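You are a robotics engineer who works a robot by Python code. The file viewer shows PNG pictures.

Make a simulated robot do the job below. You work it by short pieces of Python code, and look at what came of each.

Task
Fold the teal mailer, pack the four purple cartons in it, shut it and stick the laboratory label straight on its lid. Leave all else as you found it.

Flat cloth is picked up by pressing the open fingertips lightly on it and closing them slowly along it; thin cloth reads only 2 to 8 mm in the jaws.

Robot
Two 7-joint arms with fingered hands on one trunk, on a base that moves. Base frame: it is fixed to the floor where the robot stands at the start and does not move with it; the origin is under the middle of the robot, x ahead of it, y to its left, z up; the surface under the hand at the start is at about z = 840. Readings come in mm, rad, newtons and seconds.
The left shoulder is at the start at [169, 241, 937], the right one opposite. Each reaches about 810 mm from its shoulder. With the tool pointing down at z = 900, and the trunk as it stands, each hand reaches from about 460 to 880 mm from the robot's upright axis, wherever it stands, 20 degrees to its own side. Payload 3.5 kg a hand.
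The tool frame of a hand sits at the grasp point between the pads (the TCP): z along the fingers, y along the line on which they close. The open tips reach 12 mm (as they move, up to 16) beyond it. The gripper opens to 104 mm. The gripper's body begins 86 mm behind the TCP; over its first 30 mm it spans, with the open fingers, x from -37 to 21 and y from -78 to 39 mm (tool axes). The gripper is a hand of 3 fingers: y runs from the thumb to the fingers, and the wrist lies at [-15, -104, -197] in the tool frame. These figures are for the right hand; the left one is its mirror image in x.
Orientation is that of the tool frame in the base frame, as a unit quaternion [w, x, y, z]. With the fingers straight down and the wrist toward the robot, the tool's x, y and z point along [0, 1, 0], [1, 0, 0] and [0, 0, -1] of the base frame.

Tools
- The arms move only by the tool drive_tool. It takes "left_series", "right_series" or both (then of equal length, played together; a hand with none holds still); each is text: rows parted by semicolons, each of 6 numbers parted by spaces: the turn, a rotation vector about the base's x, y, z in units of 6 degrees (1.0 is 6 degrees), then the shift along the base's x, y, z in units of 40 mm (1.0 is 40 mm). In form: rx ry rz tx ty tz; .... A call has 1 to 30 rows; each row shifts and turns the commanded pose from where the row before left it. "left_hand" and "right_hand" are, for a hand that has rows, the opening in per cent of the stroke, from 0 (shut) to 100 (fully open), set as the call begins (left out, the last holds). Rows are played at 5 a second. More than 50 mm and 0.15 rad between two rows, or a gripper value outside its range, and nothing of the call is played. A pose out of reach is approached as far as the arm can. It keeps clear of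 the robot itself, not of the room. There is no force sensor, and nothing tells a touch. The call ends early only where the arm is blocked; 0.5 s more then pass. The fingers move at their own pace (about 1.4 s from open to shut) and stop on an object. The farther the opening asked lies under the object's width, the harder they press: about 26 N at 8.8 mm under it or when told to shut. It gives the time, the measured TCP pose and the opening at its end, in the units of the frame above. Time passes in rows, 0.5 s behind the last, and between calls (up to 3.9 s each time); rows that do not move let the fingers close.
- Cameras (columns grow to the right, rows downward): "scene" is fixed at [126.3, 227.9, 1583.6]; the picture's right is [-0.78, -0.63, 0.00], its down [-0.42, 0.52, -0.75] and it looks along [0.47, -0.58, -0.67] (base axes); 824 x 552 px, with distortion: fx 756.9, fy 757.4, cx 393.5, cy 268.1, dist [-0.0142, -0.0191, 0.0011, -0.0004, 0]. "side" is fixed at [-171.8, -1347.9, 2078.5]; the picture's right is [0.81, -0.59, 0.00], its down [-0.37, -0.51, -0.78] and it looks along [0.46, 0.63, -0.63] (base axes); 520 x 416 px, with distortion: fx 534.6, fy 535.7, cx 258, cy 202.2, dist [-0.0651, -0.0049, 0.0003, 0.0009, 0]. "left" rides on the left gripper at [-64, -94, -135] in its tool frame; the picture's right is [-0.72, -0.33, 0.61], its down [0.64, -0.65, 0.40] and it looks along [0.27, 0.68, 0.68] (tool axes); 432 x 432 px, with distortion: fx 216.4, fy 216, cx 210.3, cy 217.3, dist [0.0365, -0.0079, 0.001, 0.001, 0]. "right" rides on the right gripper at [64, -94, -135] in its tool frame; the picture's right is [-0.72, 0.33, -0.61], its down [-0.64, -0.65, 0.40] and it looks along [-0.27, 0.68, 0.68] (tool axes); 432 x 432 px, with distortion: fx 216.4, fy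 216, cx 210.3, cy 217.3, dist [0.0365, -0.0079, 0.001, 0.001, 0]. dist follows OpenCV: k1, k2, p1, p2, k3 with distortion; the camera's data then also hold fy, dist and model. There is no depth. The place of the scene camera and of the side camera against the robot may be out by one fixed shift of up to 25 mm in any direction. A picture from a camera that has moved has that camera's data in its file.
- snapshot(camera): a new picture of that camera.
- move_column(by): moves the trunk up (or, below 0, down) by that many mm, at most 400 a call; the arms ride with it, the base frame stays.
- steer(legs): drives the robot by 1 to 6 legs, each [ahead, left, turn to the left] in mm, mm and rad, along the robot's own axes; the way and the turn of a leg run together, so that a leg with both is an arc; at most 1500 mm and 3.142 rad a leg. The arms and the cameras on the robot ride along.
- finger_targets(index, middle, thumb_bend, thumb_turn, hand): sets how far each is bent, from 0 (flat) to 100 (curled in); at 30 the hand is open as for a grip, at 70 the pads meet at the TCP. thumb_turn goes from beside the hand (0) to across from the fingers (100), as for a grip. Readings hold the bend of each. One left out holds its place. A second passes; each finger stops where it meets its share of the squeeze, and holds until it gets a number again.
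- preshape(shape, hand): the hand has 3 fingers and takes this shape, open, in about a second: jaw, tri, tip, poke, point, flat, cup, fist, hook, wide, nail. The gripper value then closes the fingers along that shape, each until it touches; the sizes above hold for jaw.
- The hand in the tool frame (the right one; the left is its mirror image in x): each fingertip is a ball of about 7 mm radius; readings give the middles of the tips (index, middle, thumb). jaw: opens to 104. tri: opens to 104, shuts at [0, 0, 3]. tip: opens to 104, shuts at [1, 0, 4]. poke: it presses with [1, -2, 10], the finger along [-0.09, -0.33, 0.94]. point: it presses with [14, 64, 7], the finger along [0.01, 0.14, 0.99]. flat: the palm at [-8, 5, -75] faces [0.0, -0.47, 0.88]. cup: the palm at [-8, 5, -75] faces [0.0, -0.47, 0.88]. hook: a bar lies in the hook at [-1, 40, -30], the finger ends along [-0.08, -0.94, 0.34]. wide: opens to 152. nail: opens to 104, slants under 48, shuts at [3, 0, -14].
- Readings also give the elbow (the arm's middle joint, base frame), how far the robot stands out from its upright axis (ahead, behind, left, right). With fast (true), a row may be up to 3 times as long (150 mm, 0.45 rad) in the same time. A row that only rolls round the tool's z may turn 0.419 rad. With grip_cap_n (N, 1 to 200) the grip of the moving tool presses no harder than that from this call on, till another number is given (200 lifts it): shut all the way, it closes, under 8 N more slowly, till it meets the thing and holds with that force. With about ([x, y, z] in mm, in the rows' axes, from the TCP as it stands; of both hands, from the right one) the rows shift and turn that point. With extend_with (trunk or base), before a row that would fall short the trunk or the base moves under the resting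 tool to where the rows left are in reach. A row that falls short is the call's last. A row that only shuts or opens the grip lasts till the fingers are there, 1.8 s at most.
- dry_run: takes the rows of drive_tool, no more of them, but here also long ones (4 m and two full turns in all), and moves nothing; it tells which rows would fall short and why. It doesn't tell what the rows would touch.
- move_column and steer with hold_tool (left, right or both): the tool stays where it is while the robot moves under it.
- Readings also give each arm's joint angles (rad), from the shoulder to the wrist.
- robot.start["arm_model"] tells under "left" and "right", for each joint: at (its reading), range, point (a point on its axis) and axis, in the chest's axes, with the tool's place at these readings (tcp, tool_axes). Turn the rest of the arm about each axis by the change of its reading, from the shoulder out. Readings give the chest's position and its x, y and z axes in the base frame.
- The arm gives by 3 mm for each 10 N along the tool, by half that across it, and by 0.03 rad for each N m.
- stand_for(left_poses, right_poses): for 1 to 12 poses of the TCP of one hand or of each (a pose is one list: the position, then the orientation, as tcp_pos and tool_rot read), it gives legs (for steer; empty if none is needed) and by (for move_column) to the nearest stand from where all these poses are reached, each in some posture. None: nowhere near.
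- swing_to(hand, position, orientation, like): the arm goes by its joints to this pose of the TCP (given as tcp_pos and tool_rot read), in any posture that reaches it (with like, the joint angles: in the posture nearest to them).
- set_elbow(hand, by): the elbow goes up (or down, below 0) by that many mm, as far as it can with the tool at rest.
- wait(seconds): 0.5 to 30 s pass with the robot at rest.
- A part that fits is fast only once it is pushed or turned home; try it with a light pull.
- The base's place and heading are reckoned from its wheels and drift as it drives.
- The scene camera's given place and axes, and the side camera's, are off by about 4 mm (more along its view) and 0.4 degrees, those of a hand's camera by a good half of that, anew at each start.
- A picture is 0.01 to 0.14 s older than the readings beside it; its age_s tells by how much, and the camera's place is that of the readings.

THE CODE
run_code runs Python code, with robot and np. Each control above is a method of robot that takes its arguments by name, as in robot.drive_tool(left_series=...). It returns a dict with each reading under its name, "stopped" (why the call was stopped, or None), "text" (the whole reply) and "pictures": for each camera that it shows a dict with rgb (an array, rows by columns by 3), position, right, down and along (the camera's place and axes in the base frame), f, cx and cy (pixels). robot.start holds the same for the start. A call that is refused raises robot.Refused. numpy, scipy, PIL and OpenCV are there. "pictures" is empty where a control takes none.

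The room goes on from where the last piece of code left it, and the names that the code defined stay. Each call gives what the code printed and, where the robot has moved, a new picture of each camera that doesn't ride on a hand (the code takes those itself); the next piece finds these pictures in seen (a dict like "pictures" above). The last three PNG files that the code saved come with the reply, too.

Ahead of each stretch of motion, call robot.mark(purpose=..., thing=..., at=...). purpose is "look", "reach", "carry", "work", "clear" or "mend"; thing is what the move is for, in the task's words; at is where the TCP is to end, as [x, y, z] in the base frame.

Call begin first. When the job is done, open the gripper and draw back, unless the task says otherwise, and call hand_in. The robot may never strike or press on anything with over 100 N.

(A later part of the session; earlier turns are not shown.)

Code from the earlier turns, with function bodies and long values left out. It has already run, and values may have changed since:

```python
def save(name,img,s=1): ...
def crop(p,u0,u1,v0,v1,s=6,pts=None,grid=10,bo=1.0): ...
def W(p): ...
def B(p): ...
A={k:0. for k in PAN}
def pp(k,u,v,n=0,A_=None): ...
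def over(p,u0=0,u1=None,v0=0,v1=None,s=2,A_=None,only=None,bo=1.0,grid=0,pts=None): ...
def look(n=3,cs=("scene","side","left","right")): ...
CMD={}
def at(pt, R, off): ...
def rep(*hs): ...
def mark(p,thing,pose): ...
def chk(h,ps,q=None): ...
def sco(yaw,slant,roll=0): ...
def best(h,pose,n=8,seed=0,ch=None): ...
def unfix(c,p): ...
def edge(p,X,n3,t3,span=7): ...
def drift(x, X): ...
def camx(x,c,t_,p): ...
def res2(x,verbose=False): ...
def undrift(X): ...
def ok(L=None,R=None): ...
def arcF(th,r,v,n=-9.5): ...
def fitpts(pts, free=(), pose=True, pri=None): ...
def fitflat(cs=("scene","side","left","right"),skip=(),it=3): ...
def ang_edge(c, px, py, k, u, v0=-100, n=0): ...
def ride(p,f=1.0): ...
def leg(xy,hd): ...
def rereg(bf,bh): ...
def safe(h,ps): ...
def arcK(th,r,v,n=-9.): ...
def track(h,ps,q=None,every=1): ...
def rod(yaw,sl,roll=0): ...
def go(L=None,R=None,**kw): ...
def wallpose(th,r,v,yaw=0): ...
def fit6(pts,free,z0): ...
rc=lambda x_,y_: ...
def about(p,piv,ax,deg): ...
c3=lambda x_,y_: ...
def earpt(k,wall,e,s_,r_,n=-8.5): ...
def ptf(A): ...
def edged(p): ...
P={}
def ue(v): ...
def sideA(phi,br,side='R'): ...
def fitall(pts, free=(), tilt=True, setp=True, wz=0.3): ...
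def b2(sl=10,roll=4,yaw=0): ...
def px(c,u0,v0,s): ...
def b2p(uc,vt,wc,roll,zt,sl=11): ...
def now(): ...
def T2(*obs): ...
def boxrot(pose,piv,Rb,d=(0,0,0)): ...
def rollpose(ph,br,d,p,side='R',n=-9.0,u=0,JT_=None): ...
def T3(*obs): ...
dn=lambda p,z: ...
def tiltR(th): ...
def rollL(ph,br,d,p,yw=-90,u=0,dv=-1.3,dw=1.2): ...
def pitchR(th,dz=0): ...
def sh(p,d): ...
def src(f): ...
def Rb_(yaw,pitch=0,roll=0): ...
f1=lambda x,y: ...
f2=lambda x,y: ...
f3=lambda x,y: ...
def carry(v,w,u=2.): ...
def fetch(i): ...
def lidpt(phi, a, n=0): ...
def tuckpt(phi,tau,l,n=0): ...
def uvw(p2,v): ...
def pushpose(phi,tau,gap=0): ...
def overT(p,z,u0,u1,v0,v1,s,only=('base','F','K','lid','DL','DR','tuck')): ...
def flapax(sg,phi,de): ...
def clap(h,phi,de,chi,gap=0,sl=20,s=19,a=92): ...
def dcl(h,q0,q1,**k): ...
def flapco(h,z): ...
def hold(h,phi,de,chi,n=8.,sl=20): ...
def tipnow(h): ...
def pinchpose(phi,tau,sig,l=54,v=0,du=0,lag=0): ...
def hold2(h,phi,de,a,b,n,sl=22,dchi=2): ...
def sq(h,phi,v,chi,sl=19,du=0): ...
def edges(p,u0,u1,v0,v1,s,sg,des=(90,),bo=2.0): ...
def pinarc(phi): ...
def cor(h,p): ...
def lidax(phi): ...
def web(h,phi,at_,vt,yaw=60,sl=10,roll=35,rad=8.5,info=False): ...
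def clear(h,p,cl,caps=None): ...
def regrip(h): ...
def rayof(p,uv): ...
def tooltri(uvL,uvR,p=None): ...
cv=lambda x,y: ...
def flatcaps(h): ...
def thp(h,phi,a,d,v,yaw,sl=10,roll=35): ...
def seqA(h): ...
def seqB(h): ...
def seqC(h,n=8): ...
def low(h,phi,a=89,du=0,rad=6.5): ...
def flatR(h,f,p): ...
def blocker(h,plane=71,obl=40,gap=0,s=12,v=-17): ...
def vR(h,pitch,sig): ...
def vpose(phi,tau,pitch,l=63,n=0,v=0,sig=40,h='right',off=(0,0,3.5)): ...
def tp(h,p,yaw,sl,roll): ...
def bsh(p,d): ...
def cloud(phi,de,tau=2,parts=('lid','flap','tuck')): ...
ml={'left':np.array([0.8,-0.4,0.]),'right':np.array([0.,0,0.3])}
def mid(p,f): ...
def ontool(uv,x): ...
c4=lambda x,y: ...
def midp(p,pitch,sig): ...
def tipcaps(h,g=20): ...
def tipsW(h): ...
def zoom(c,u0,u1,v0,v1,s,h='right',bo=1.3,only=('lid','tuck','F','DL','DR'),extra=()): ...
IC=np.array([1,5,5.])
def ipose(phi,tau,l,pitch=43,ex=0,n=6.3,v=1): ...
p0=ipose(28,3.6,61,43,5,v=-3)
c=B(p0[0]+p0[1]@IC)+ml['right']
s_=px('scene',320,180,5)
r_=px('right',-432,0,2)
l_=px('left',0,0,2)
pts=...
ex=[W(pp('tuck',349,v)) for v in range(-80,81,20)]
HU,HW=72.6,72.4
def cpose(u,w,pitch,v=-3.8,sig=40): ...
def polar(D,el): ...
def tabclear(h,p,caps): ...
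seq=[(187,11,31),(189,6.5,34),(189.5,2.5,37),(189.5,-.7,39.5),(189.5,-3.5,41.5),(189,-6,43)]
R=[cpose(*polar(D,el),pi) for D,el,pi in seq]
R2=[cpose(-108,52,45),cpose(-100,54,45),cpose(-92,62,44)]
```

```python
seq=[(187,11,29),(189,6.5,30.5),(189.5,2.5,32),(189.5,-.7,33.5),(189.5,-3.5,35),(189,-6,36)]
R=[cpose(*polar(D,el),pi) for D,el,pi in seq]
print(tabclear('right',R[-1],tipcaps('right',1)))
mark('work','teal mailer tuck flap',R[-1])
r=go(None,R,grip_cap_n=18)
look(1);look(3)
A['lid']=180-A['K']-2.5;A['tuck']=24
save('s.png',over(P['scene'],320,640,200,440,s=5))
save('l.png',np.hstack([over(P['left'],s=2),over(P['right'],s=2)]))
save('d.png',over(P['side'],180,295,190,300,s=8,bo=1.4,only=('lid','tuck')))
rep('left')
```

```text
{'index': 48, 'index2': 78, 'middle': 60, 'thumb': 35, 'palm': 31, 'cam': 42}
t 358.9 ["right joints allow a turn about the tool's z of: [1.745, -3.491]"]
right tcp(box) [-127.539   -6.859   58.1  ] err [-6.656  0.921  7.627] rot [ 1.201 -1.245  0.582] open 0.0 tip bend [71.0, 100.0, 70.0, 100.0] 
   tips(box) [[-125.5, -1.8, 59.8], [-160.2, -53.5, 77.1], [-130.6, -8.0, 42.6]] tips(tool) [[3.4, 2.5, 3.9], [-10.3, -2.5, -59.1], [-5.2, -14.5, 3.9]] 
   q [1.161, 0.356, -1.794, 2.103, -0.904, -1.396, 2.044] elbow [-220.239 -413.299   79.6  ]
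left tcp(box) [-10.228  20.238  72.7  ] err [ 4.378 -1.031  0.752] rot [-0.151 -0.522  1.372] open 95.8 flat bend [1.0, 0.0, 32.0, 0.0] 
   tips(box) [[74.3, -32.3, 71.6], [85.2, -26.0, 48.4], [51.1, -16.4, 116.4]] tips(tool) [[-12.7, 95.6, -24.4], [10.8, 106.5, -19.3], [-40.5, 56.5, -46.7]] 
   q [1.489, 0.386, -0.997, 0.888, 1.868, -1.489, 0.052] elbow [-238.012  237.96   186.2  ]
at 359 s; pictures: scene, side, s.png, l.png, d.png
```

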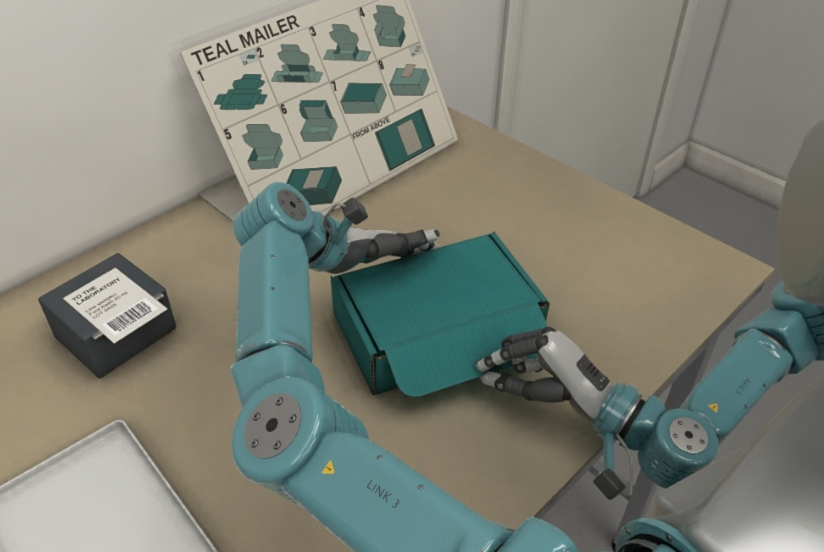

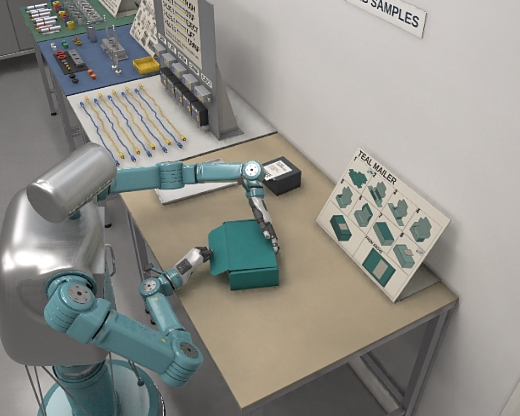

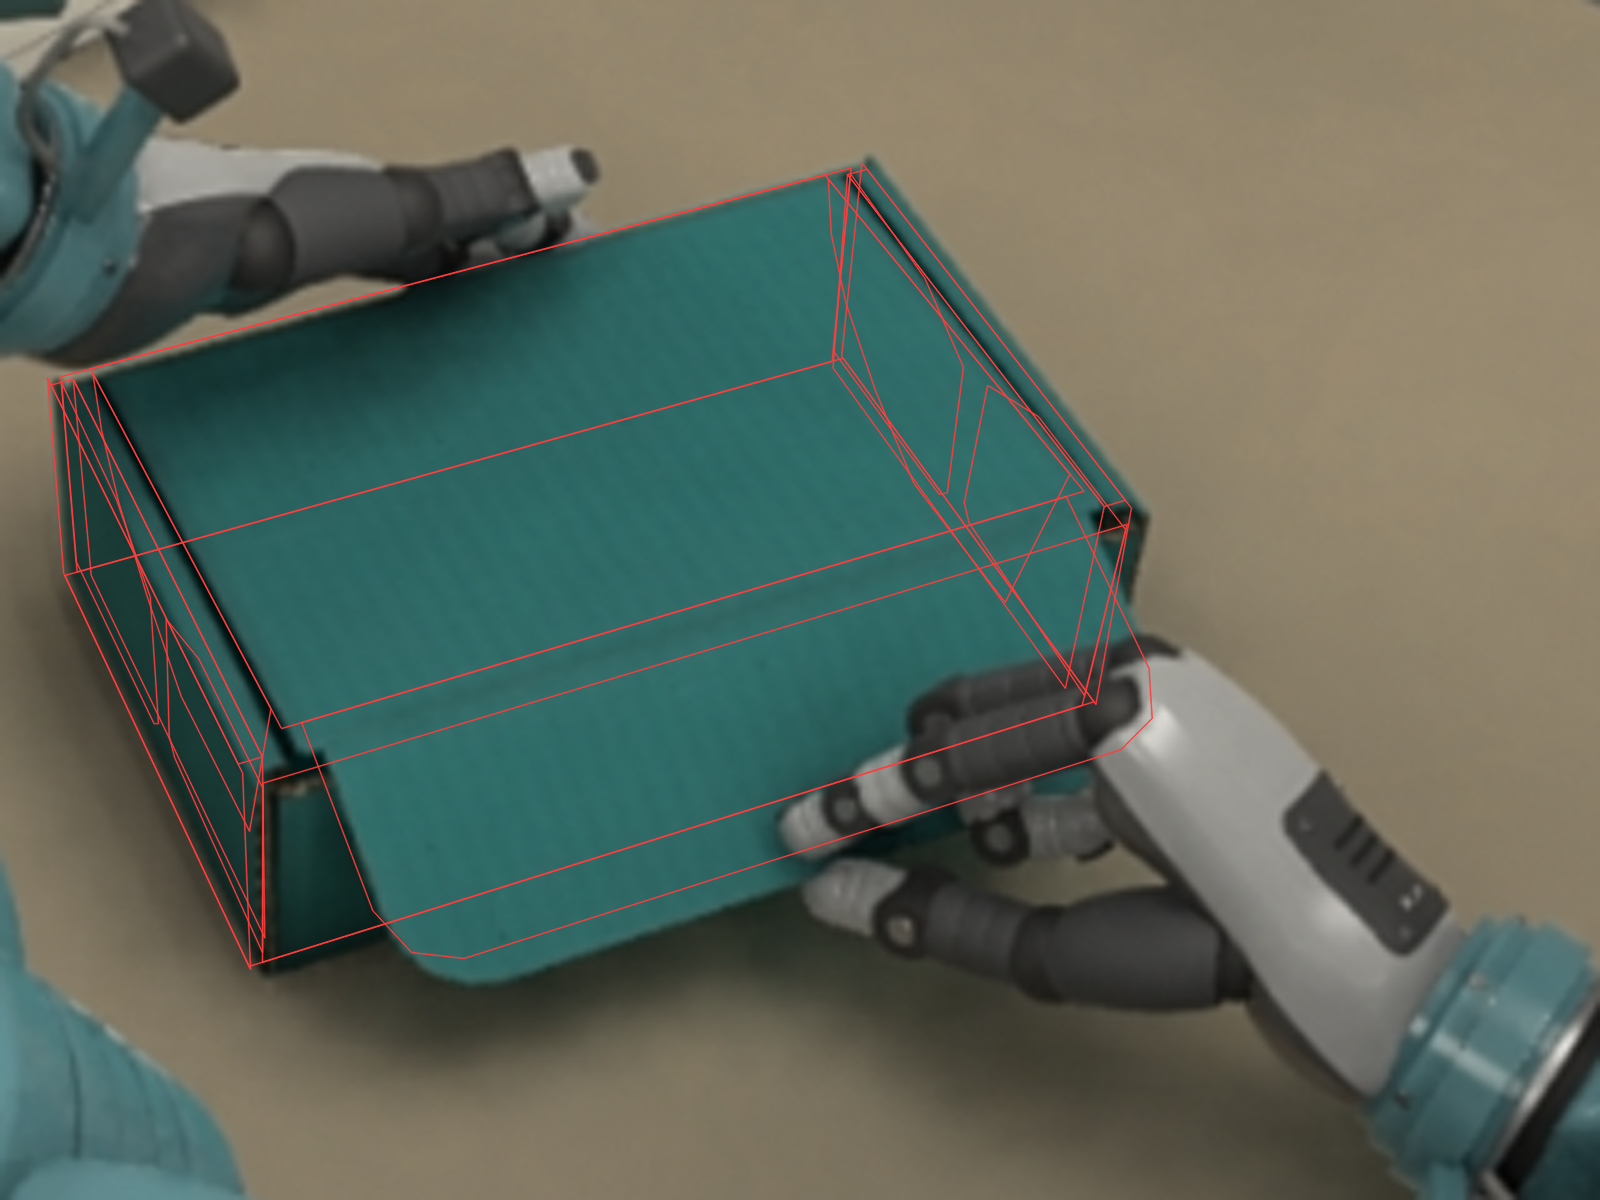

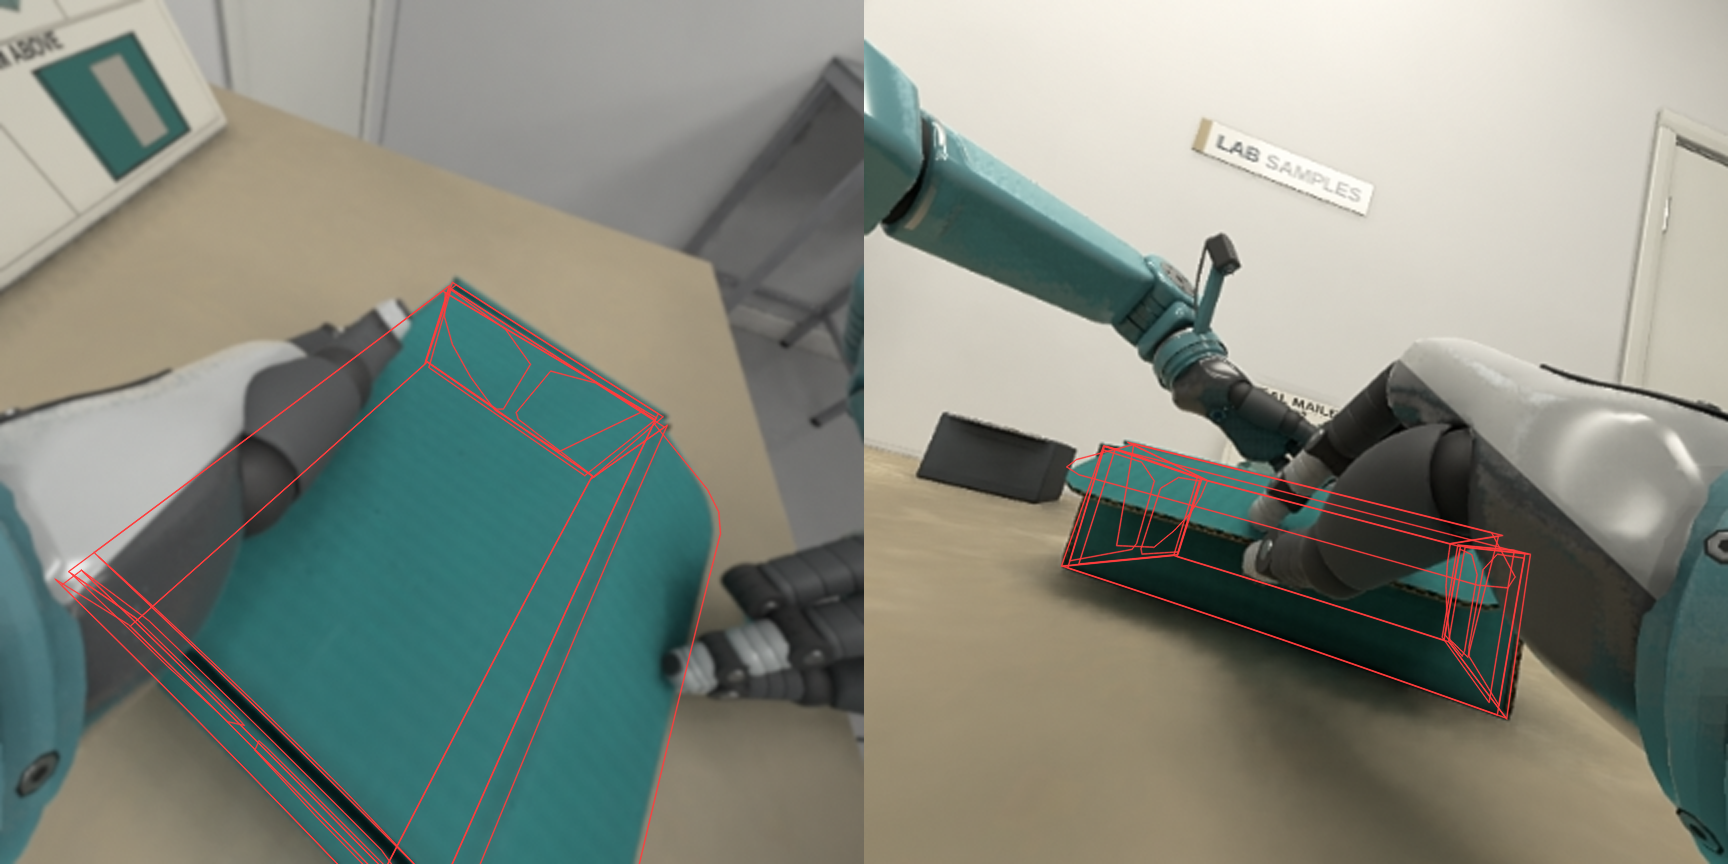

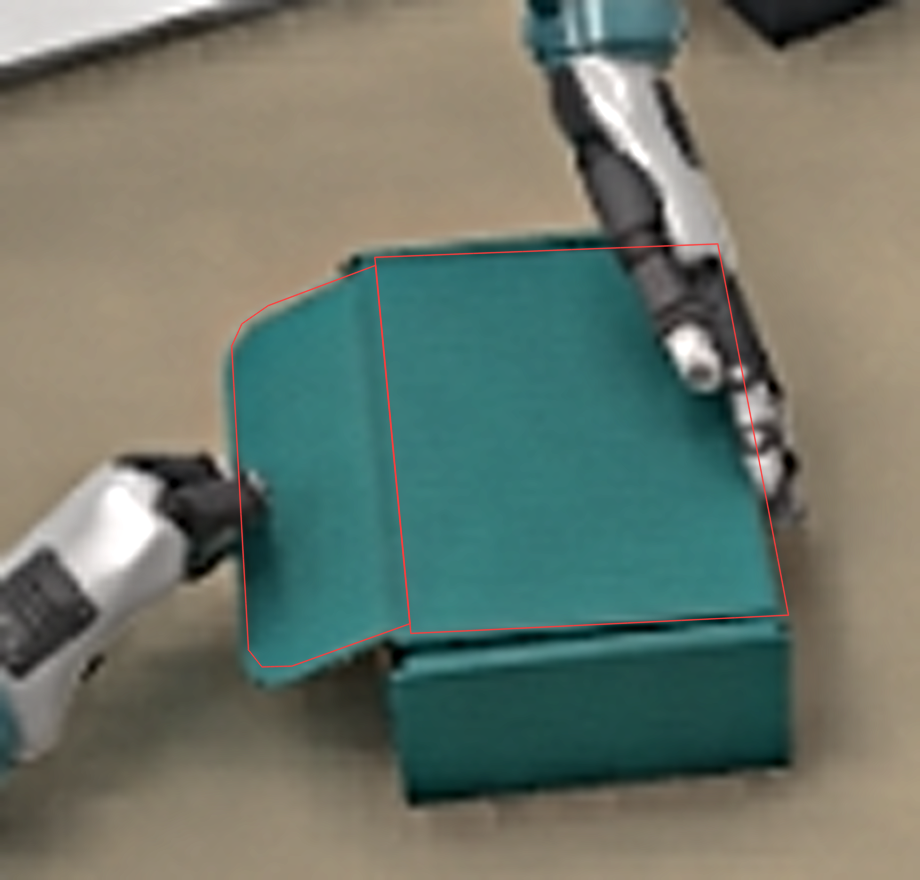

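```python
s_=px('scene',320,200,5); d_=px('side',180,190,8)
pts=[s_('base',-72,117.5,0,268,977),s_('F',-143,114,0,280,793),s_('F',-143,-114,0,1143,530),s_('lid',284,106,0,300,757),s_('lid',284,-106,0,1098,518),s_('tuck',349,85,0,505,982),
 s_('lid',143,106,0,105,380),s_('lid',143,-106,0,845,178),l_('lid',143,-106,0,452,290),
 r_('base',-72,117.5,0,1064,567),r_('base',-72,-117.5,0,1508,718),r_('tuck',344,-96,0,1499,605),r_('tuck',344,96,0,1066,480)]
A['tuck']=24;A['lid']=88
z=fitall(pts,free=('lid','tuck','K','F'),tilt=True)
print('phi',180-A['K']-A['lid'],'H',pp('lid',143,0),pp('lid',284,0),pp('tuck',349,0),pp('F',-143,0))
rep('left','right')
print('cmd idx',B(CMD['right'][0]+CMD['right'][1]@IC))
ex=[W(pp('tuck',349,v)) for v in range(-80,81,20)]
save('z.png',np.hstack([zoom('scene',450,540,320,410,9,extra=ex),zoom('right',150,240,230,320,9,extra=ex,bo=2)]))
save('s.png',np.hstack([crop(P['scene'],360,420,335,405,12,grid=0,bo=1.6),crop(P['scene'],510,570,280,350,12,grid=0,bo=1.6)]))
save('d.png',over(P['side'],180,295,190,300,s=8,bo=1.4))
```

```text
d [-2.3 -2.8  0.7] yaw/pitch/roll [-0.  -0.  -0.3] {'lid': 88.9, 'tuck': 21.9, 'K': 91.0, 'F': 84.4}
res [('sctuck', [-4.9, 0.7]), ('ribase', [3.3, 0.5]), ('rituck', [8.8, 0.3]), ('rituck', [-3.1, -0.3])]
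{'O': array([ 509.726, -354.12 ,  840.   ]), 'ang': np.float64(-0.5221288300140886)}
phi 0.12549200634602187 H [70.732  0.    72.489] [-70.268   0.     72.797] [-130.612    0.      48.641] [-78.983   0.     72.156]
left tcp(box) [-7.965 23.014 72.7  ] err [ 4.378 -1.03   0.752] rot [-0.151 -0.522  1.372] open 95.8 flat bend [1.0, 0.0, 32.0, 0.0] 
   tips(box) [[76.5, -29.5, 71.6], [87.5, -23.2, 48.4], [53.4, -13.6, 116.4]] tips(tool) [[-12.7, 95.6, -24.4], [10.8, 106.5, -19.3], [-40.5, 56.5, -46.7]] 
   q [1.489, 0.386, -0.997, 0.888, 1.868, -1.489, 0.052] elbow [-235.785  240.698  186.2  ]
right tcp(box) [-125.271   -4.103   58.1  ] err [-6.657  0.919  7.627] rot [ 1.201 -1.244  0.582] open 0.0 tip bend [71.0, 100.0, 70.0, 100.0] 
   tips(box) [[-123.2, 1.0, 59.8], [-158.0, -50.7, 77.1], [-128.3, -5.3, 42.6]] tips(tool) [[3.4, 2.5, 3.9], [-10.3, -2.5, -59.1], [-5.2, -14.5, 3.9]] 
   q [1.161, 0.356, -1.794, 2.103, -0.904, -1.396, 2.044] elbow [-217.903 -410.558   79.6  ]
cmd idx [-113.097   -1.041   52.644]
at 359 s; pictures: z.png, s.png, d.png
```

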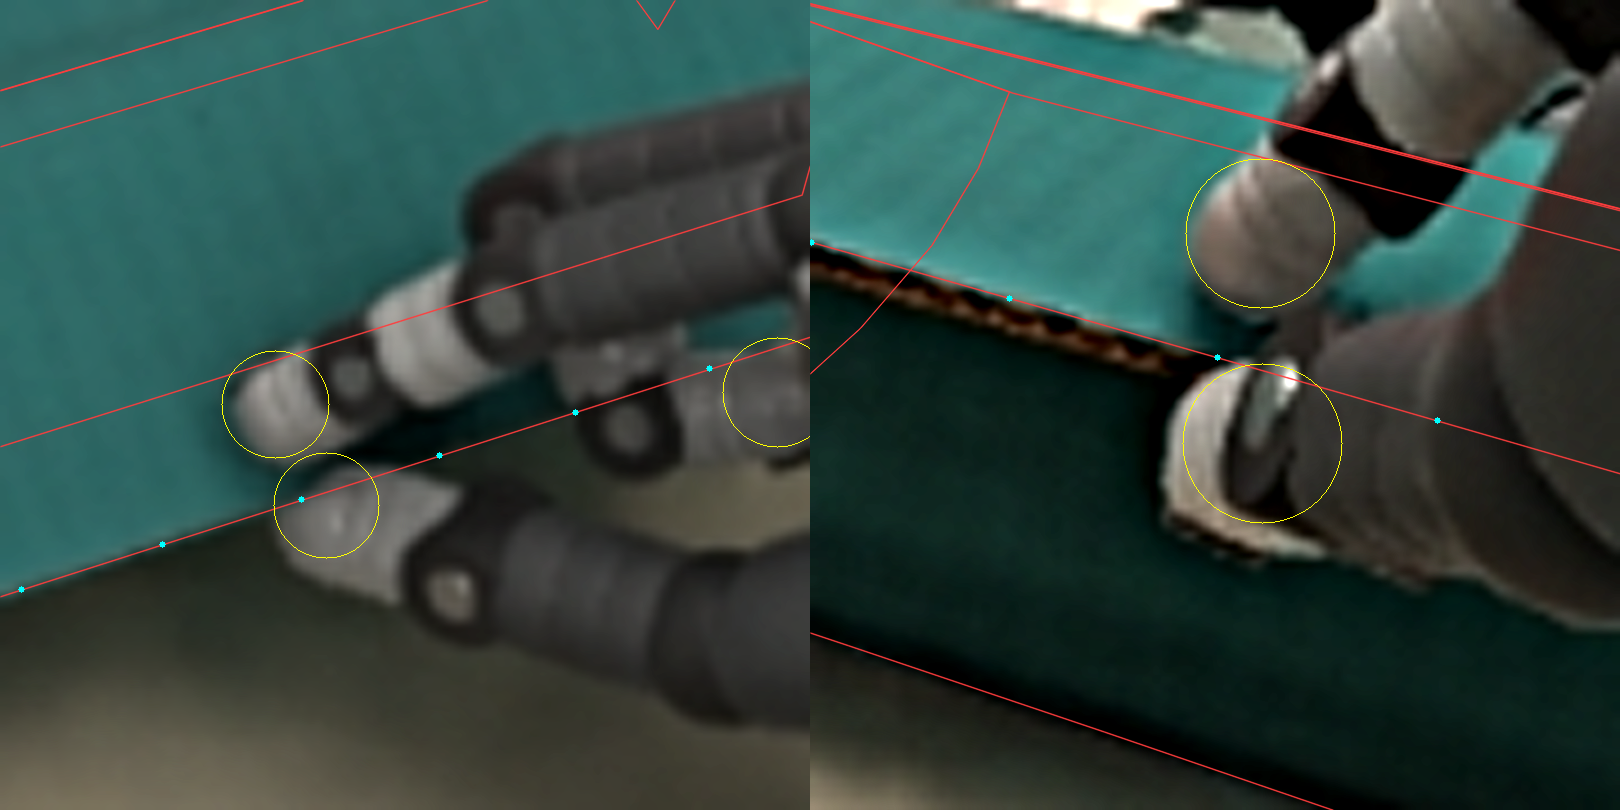

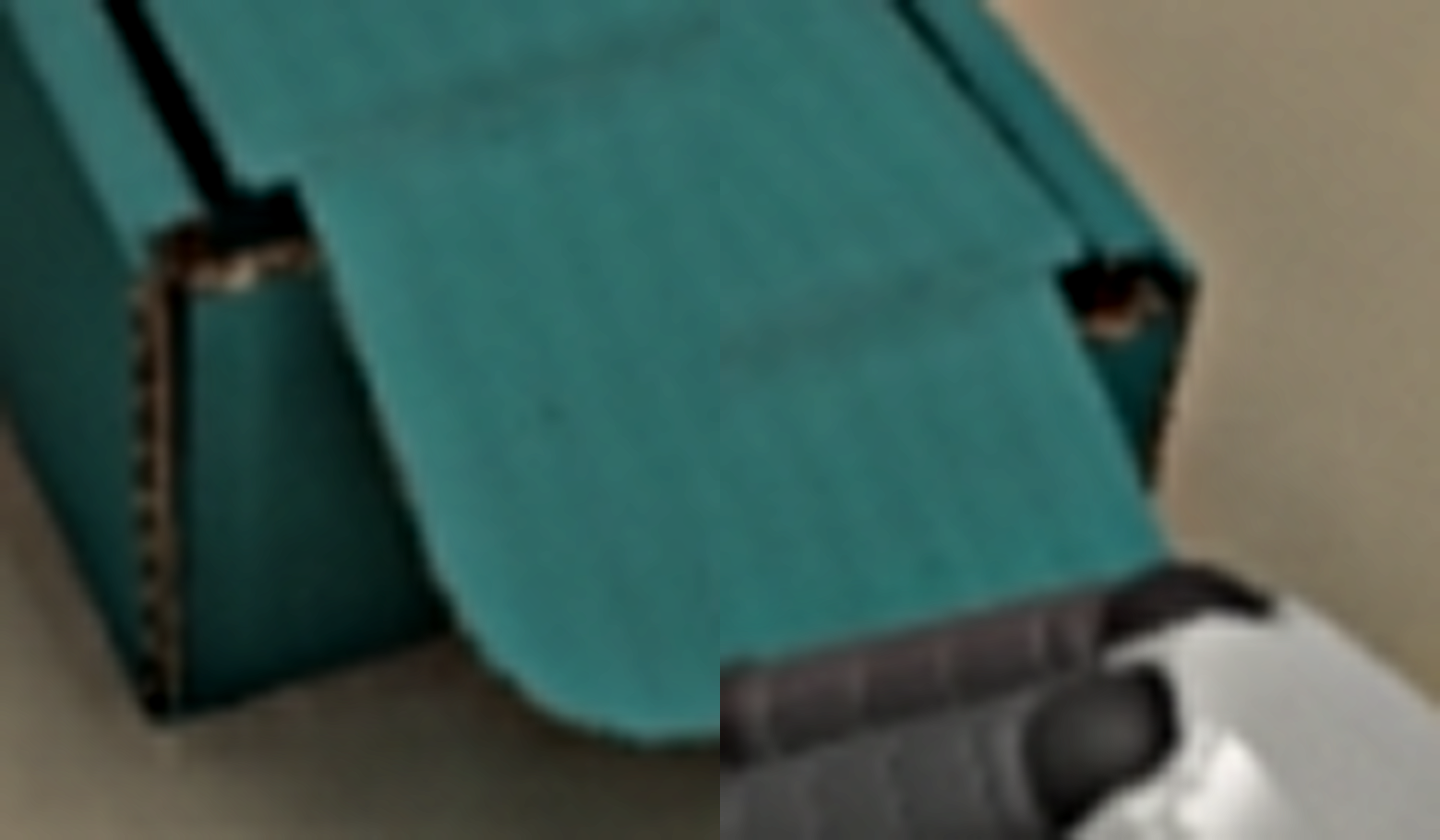

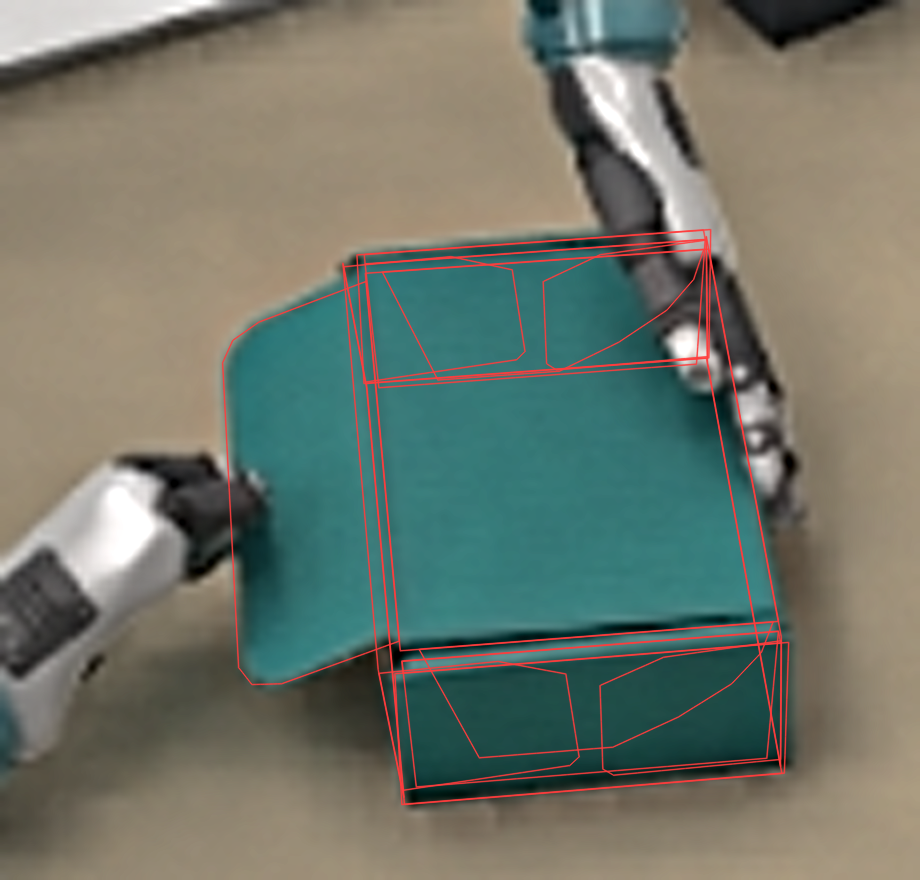

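```python
HU,HW=70.7,72.6
def fpose(phi,tau,l,pitch,eu,ew,n=7.5,v=-1):
    p=tuckpt(phi,tau,l,n); return cpose(p[0]+eu,p[1]+ew,pitch,v=v)
print(B(fpose(.1,22,54,36,10,-7.2)[0]),B(CMD['right'][0]))
seq=[(.8,30,53.7,36,11.5,-6.5),(2,38,53.4,36,13,-5),(4,46,53,35,14,-3.5),(7.5,53,53,33.5,14,-2),(12,60,53,31.5,13.5,-1),(17,66,53,30,13,-1)]
R=[fpose(*s) for s in seq]
for p in R: print(B(p[0]+p[1]@IC).round(1),tabclear('right',p,tipcaps('right',1)))
mark('work','teal mailer tuck flap',R[-1])
r=go(None,R)
look(1);look(3)
A['lid']=180-A['K']-17;A['tuck']=66
save('s.png',over(P['scene'],320,640,200,440,s=5))
save('l.png',np.hstack([over(P['left'],s=2),over(P['right'],s=2)]))
save('d.png',over(P['side'],180,295,190,300,s=8,bo=1.4,only=('lid','tuck')))
rep('left')
```

```text
[-118.718   -4.98    50.292] [-118.614   -5.022   50.473]
[-109.3   -1.    48.4] {'index': 43, 'index2': 74, 'middle': 56, 'thumb': 30, 'palm': 26, 'cam': 36}
[-104.8   -1.    47.2] {'index': 42, 'index2': 72, 'middle': 54, 'thumb': 29, 'palm': 23, 'cam': 34}
[-100.4   -1.    49. ] {'index': 44, 'index2': 74, 'middle': 56, 'thumb': 31, 'palm': 20, 'cam': 32}
[-97.6  -1.   56.5] {'index': 51, 'index2': 81, 'middle': 63, 'thumb': 38, 'palm': 22, 'cam': 34}
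[-94.8  -1.   66.5] {'index': 62, 'index2': 91, 'middle': 73, 'thumb': 48, 'palm': 25, 'cam': 37}
[-91.6  -1.   77.7] {'index': 73, 'index2': 102, 'middle': 84, 'thumb': 59, 'palm': 29, 'cam': 43}
t 360.6 ["right joints allow a turn about the tool's z of: [1.92, -3.316]"]
right tcp(box) [-99.033  -5.389  73.3  ] err [-2.203 -0.409 -1.709] rot [0.004 0.58  0.325] open 0.0 tip bend [71.0, 97.0, 70.0, 100.0] 
   tips(box) [[-99.0, -1.4, 71.3], [-130.6, -47.1, 88.5], [-99.8, -6.2, 63.3]] tips(tool) [[2.3, -1.7, 3.4], [-9.2, -3.1, -53.6], [-3.5, -9.0, 2.9]] 
   q [1.222, 0.372, -1.78, 2.07, -0.904, -1.354, 2.042] elbow [-207.662 -413.318   94.6  ]
left tcp(box) [-10.121  22.35   70.3  ] err [ 2.222 -1.694 -1.648] rot [-0.298 -0.412  0.503] open 95.8 flat bend [4.0, 0.0, 32.0, 0.0] 
   tips(box) [[68.9, -31.9, 65.8], [84.6, -25.3, 45.9], [50.7, -15.1, 114.0]] tips(tool) [[-11.7, 93.3, -19.2], [10.8, 106.5, -19.3], [-40.5, 56.5, -46.7]] 
   q [1.487, 0.386, -0.997, 0.894, 1.871, -1.501, 0.045] elbow [-239.08   243.417  187.   ]
at 361 s; pictures: scene, side, s.png, l.png, d.png
```

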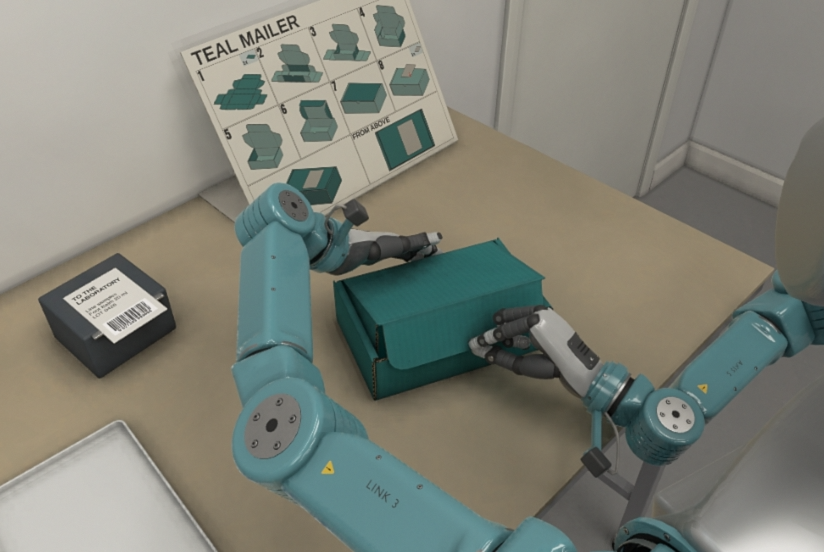

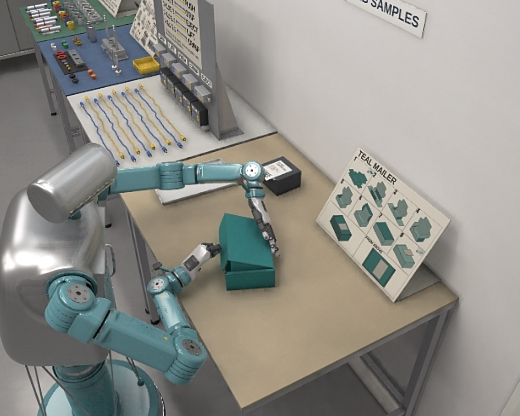

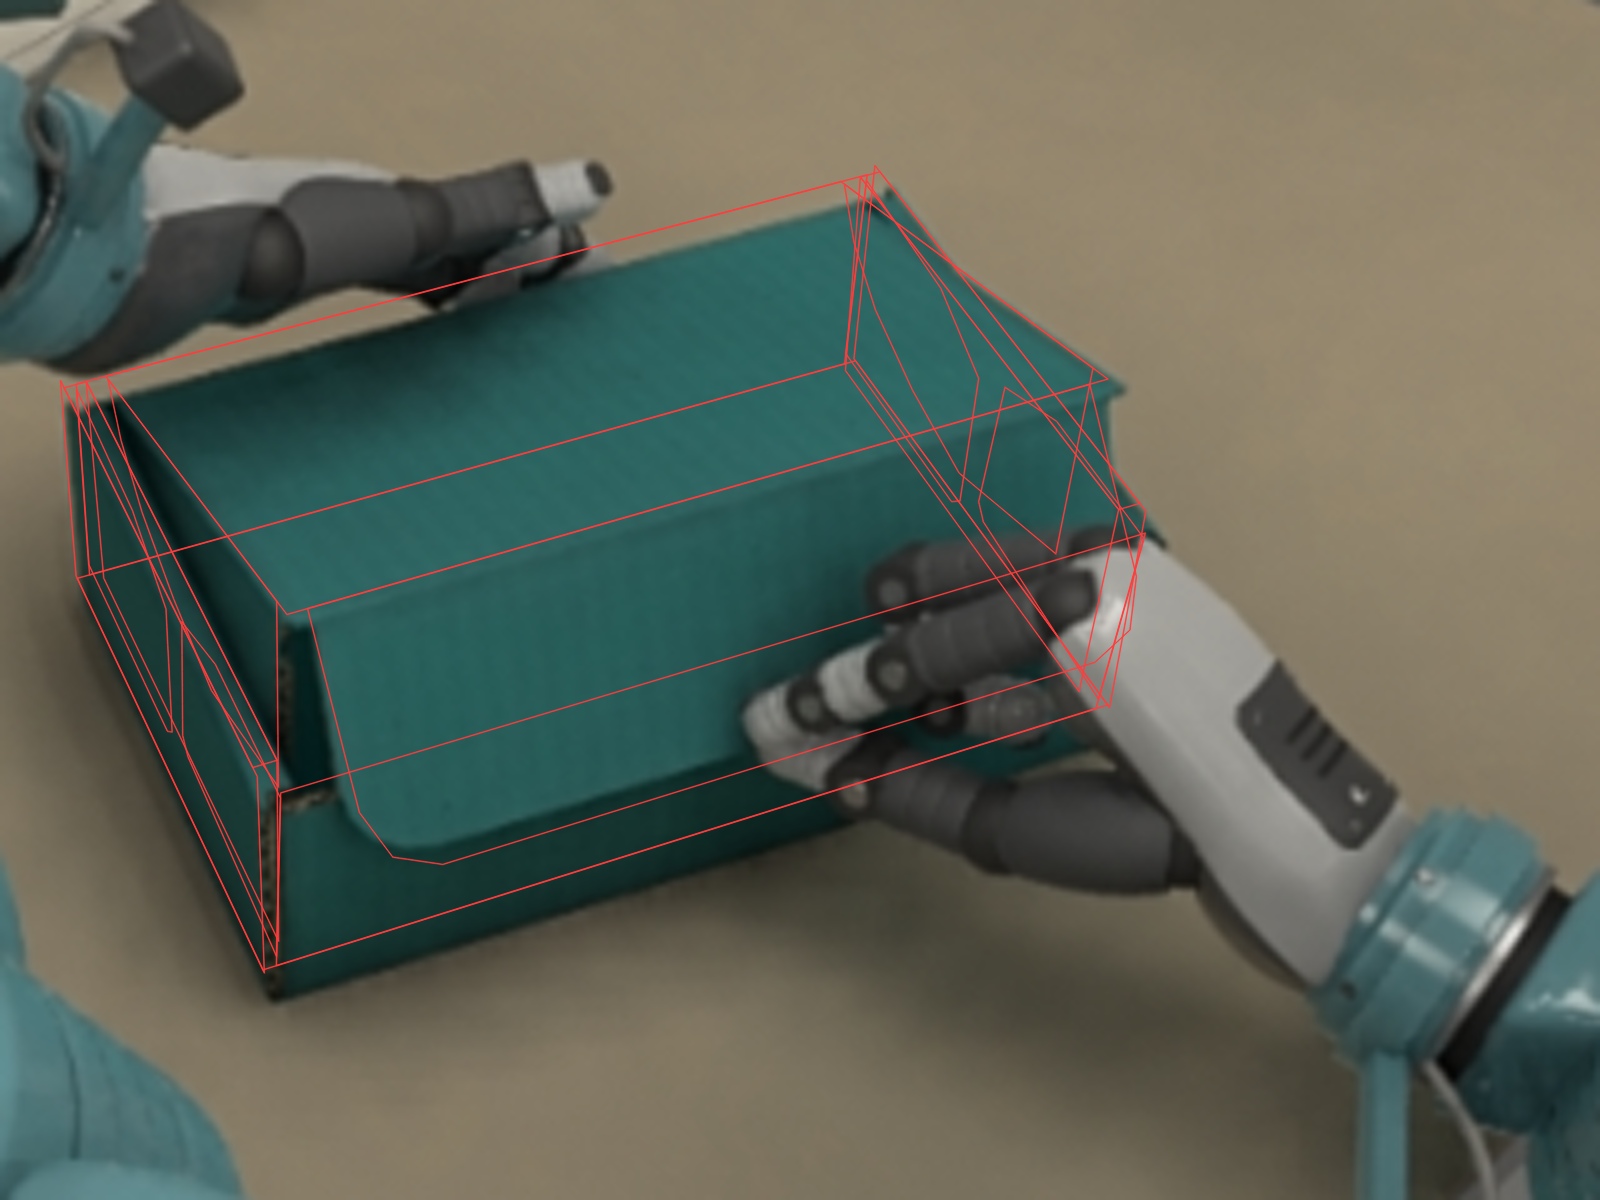

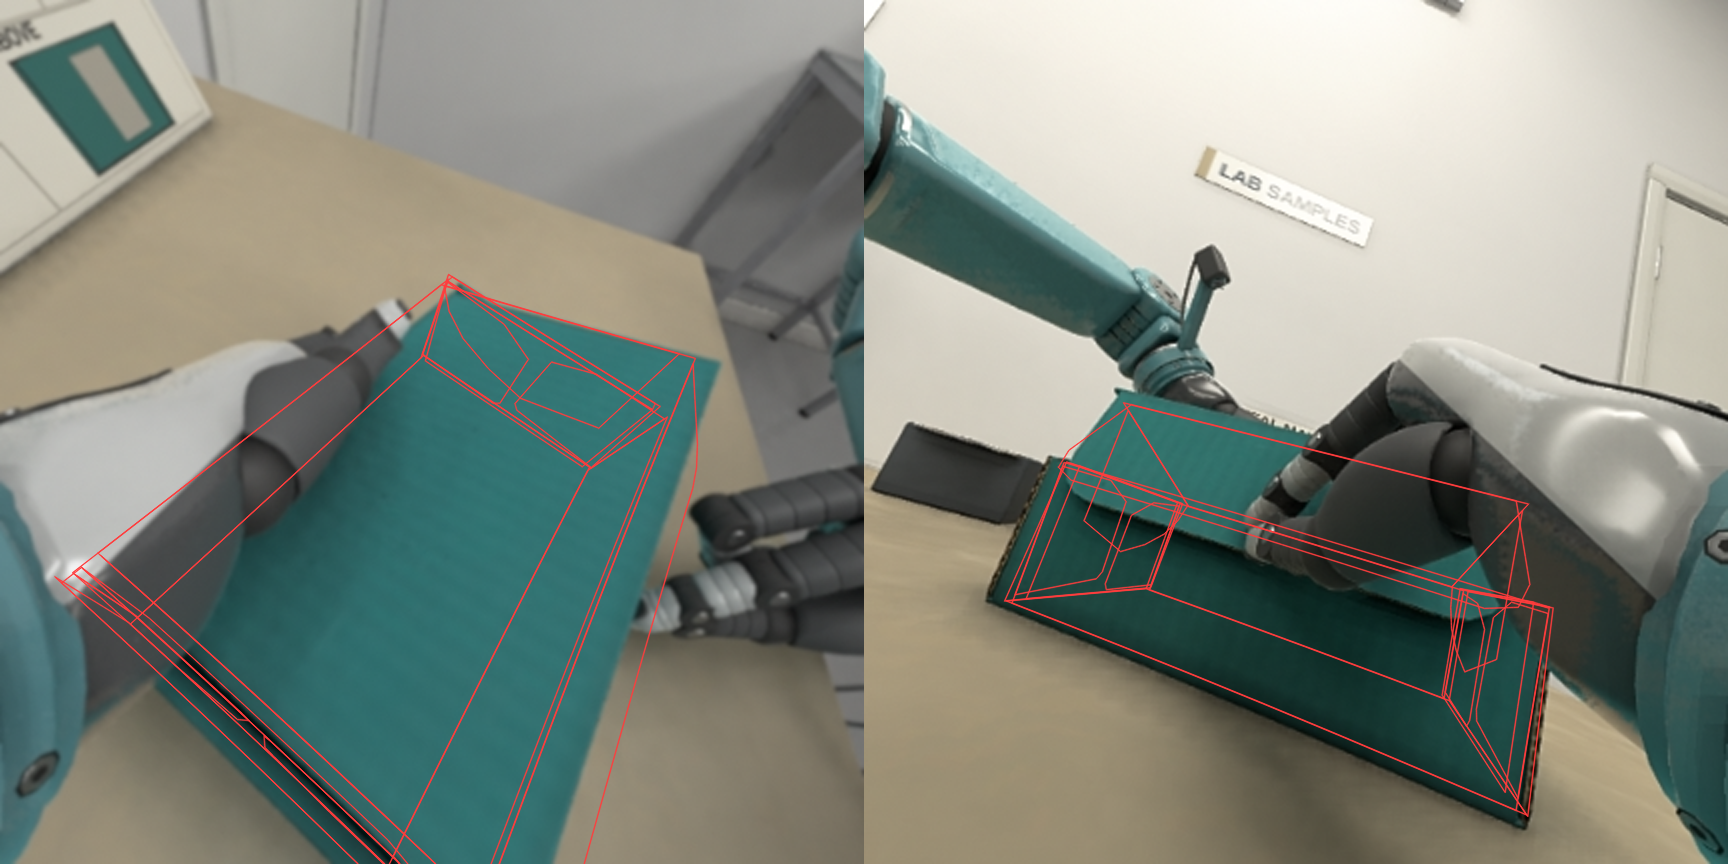

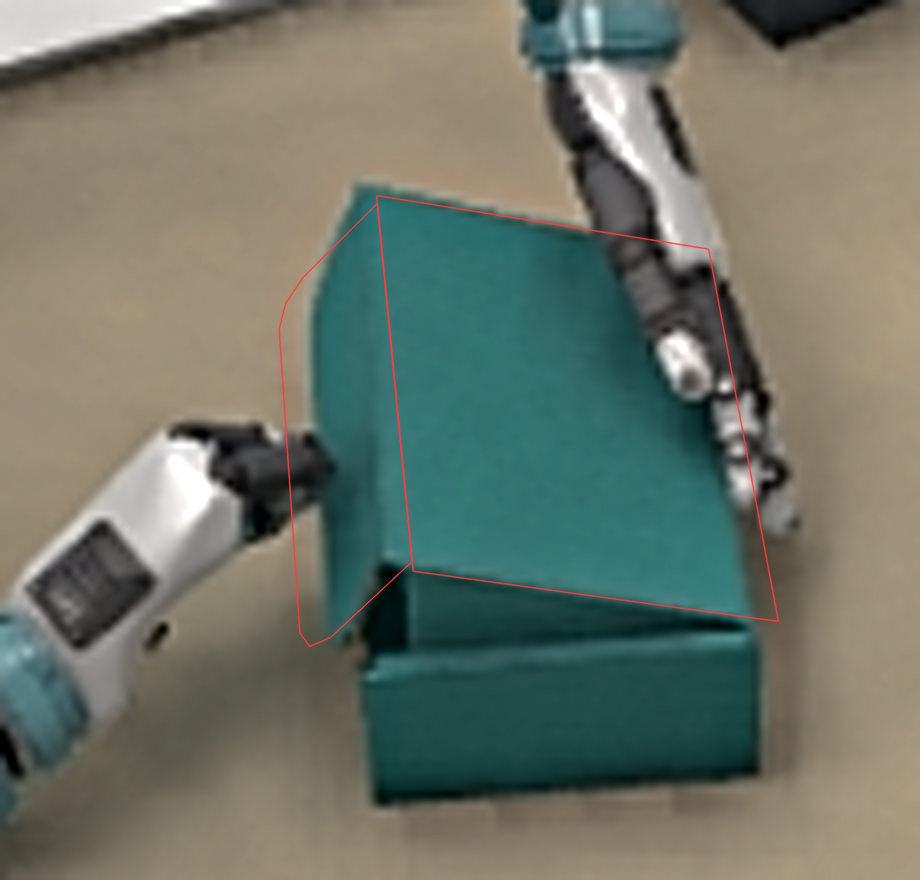

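```python
pts=[s_('base',-72,117.5,0,276,1001),s_('F',-143,114,0,285,806),s_('lid',284,106,0,289,627),s_('lid',284,-106,0,1126,389),
 s_('lid',143,106,0,110,402),s_('lid',143,-106,0,868,203),l_('lid',284,-106,0,719,362),
 r_('base',-72,117.5,0,987,600),r_('base',-72,-117.5,0,1526,828),r_('lid',284,106,0,1115,390),r_('F',-143,114,0,1051,460)]
A['tuck']=85;A['lid']=70
z=fitall(pts,free=('lid','K','F'),tilt=False)
phi=180-A['K']-A['lid'];H_=pp('lid',143,0);HU,HW=H_[0],H_[2]
print('phi',phi,'H',H_,pp('lid',284,0),pp('F',-143,0))
rep('left','right')
print('cmd idx',B(CMD['right'][0]+CMD['right'][1]@IC))
ex=[W(uvw(tuckpt(phi,t,65,1.5),v)) for v in (80,50,20) for t in (75,80,85,90,95)]
save('z.png',np.hstack([zoom('scene',370,500,310,400,8,extra=ex),zoom('right',85,215,215,305,8,extra=ex,bo=2)]))
save('s.png',over(P['scene'],320,640,200,440,s=5))
```

```text
d [-9.5  1.7 -0. ] yaw/pitch/roll [-0.2 -0.  -0. ] {'lid': 69.7, 'K': 91.4, 'F': 87.1}
res [('scbase', [-1.5, -0.3]), ('sclid', [-3.0, 0.3]), ('ribase', [2.4, -0.2])]
{'O': array([ 502.285, -347.919,  840.   ]), 'ang': np.float64(-0.524902182006024)}
phi 18.949706595758798 H [70.325  0.    72.48 ] [-63.033   0.    118.268] [-75.653   0.     72.406]
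left tcp(box) [-0.636 20.685 70.3  ] err [ 2.227 -1.688 -1.648] rot [-0.297 -0.413  0.503] open 95.8 flat bend [4.0, 0.0, 32.0, 0.0] 
   tips(box) [[78.6, -33.3, 65.8], [94.2, -26.7, 45.9], [60.3, -16.6, 114.0]] tips(tool) [[-11.7, 93.3, -19.2], [10.8, 106.5, -19.3], [-40.5, 56.5, -46.7]] 
   q [1.487, 0.386, -0.997, 0.894, 1.871, -1.501, 0.045] elbow [-230.207  241.117  187.   ]
right tcp(box) [-89.472  -7.3    73.3  ] err [-2.201 -0.415 -1.709] rot [0.002 0.58  0.325] open 0.0 tip bend [71.0, 97.0, 70.0, 100.0] 
   tips(box) [[-89.4, -3.4, 71.3], [-121.0, -49.1, 88.5], [-90.2, -8.1, 63.3]] tips(tool) [[2.3, -1.7, 3.4], [-9.2, -3.1, -53.6], [-3.5, -9.0, 2.9]] 
   q [1.222, 0.372, -1.78, 2.07, -0.904, -1.354, 2.042] elbow [-196.969 -415.529   94.6  ]
cmd idx [-82.021  -2.89   77.745]
at 361 s; pictures: s.png
```

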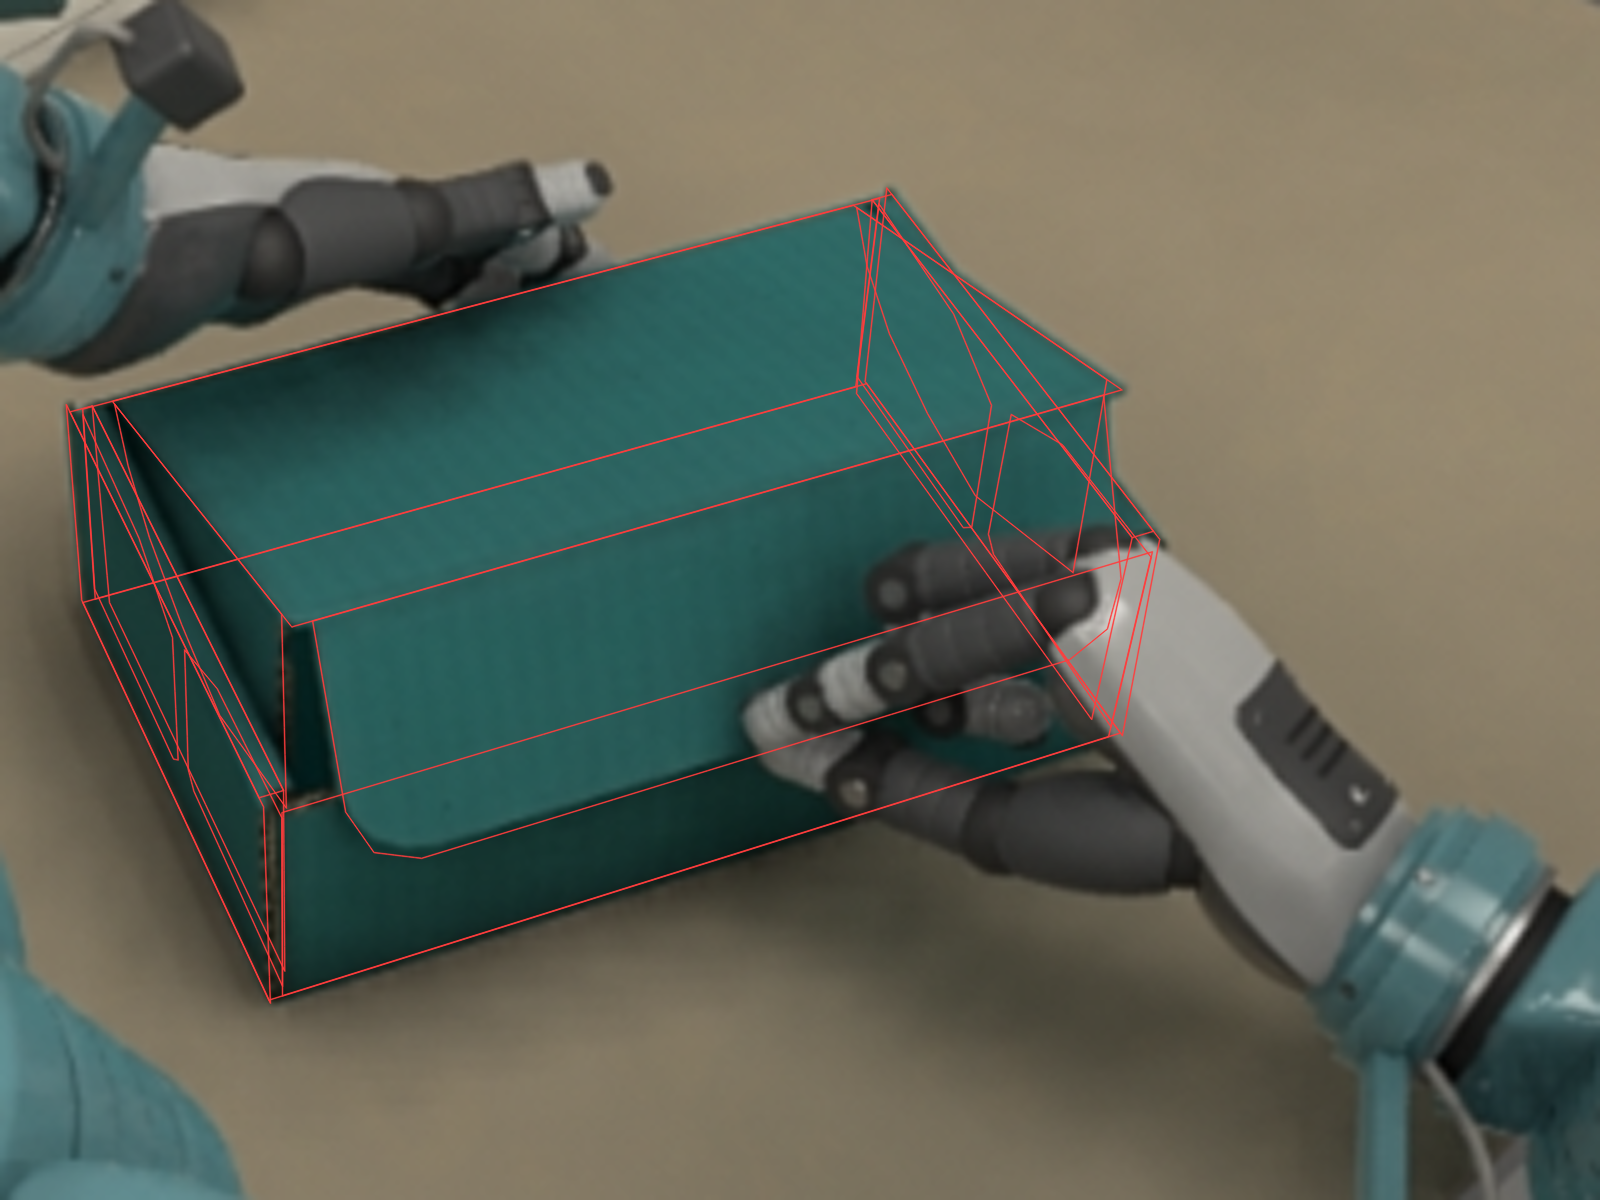

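```python
A['tuck']=89
ex=[W(uvw(tuckpt(phi,t,l,1.5),v)) for v in (80,50,20) for t in (80,85,90,95) for l in (65,)]
save('z1.png',zoom('scene',370,500,310,400,10,extra=ex))
save('z2.png',zoom('right',85,225,215,305,10,extra=ex,bo=2))
save('z3.png',over(P['side'],205,255,235,295,s=14,bo=1.6,only=('lid','tuck','F')))
```

```text
at 361 s; pictures: z1.png, z2.png, z3.png
```

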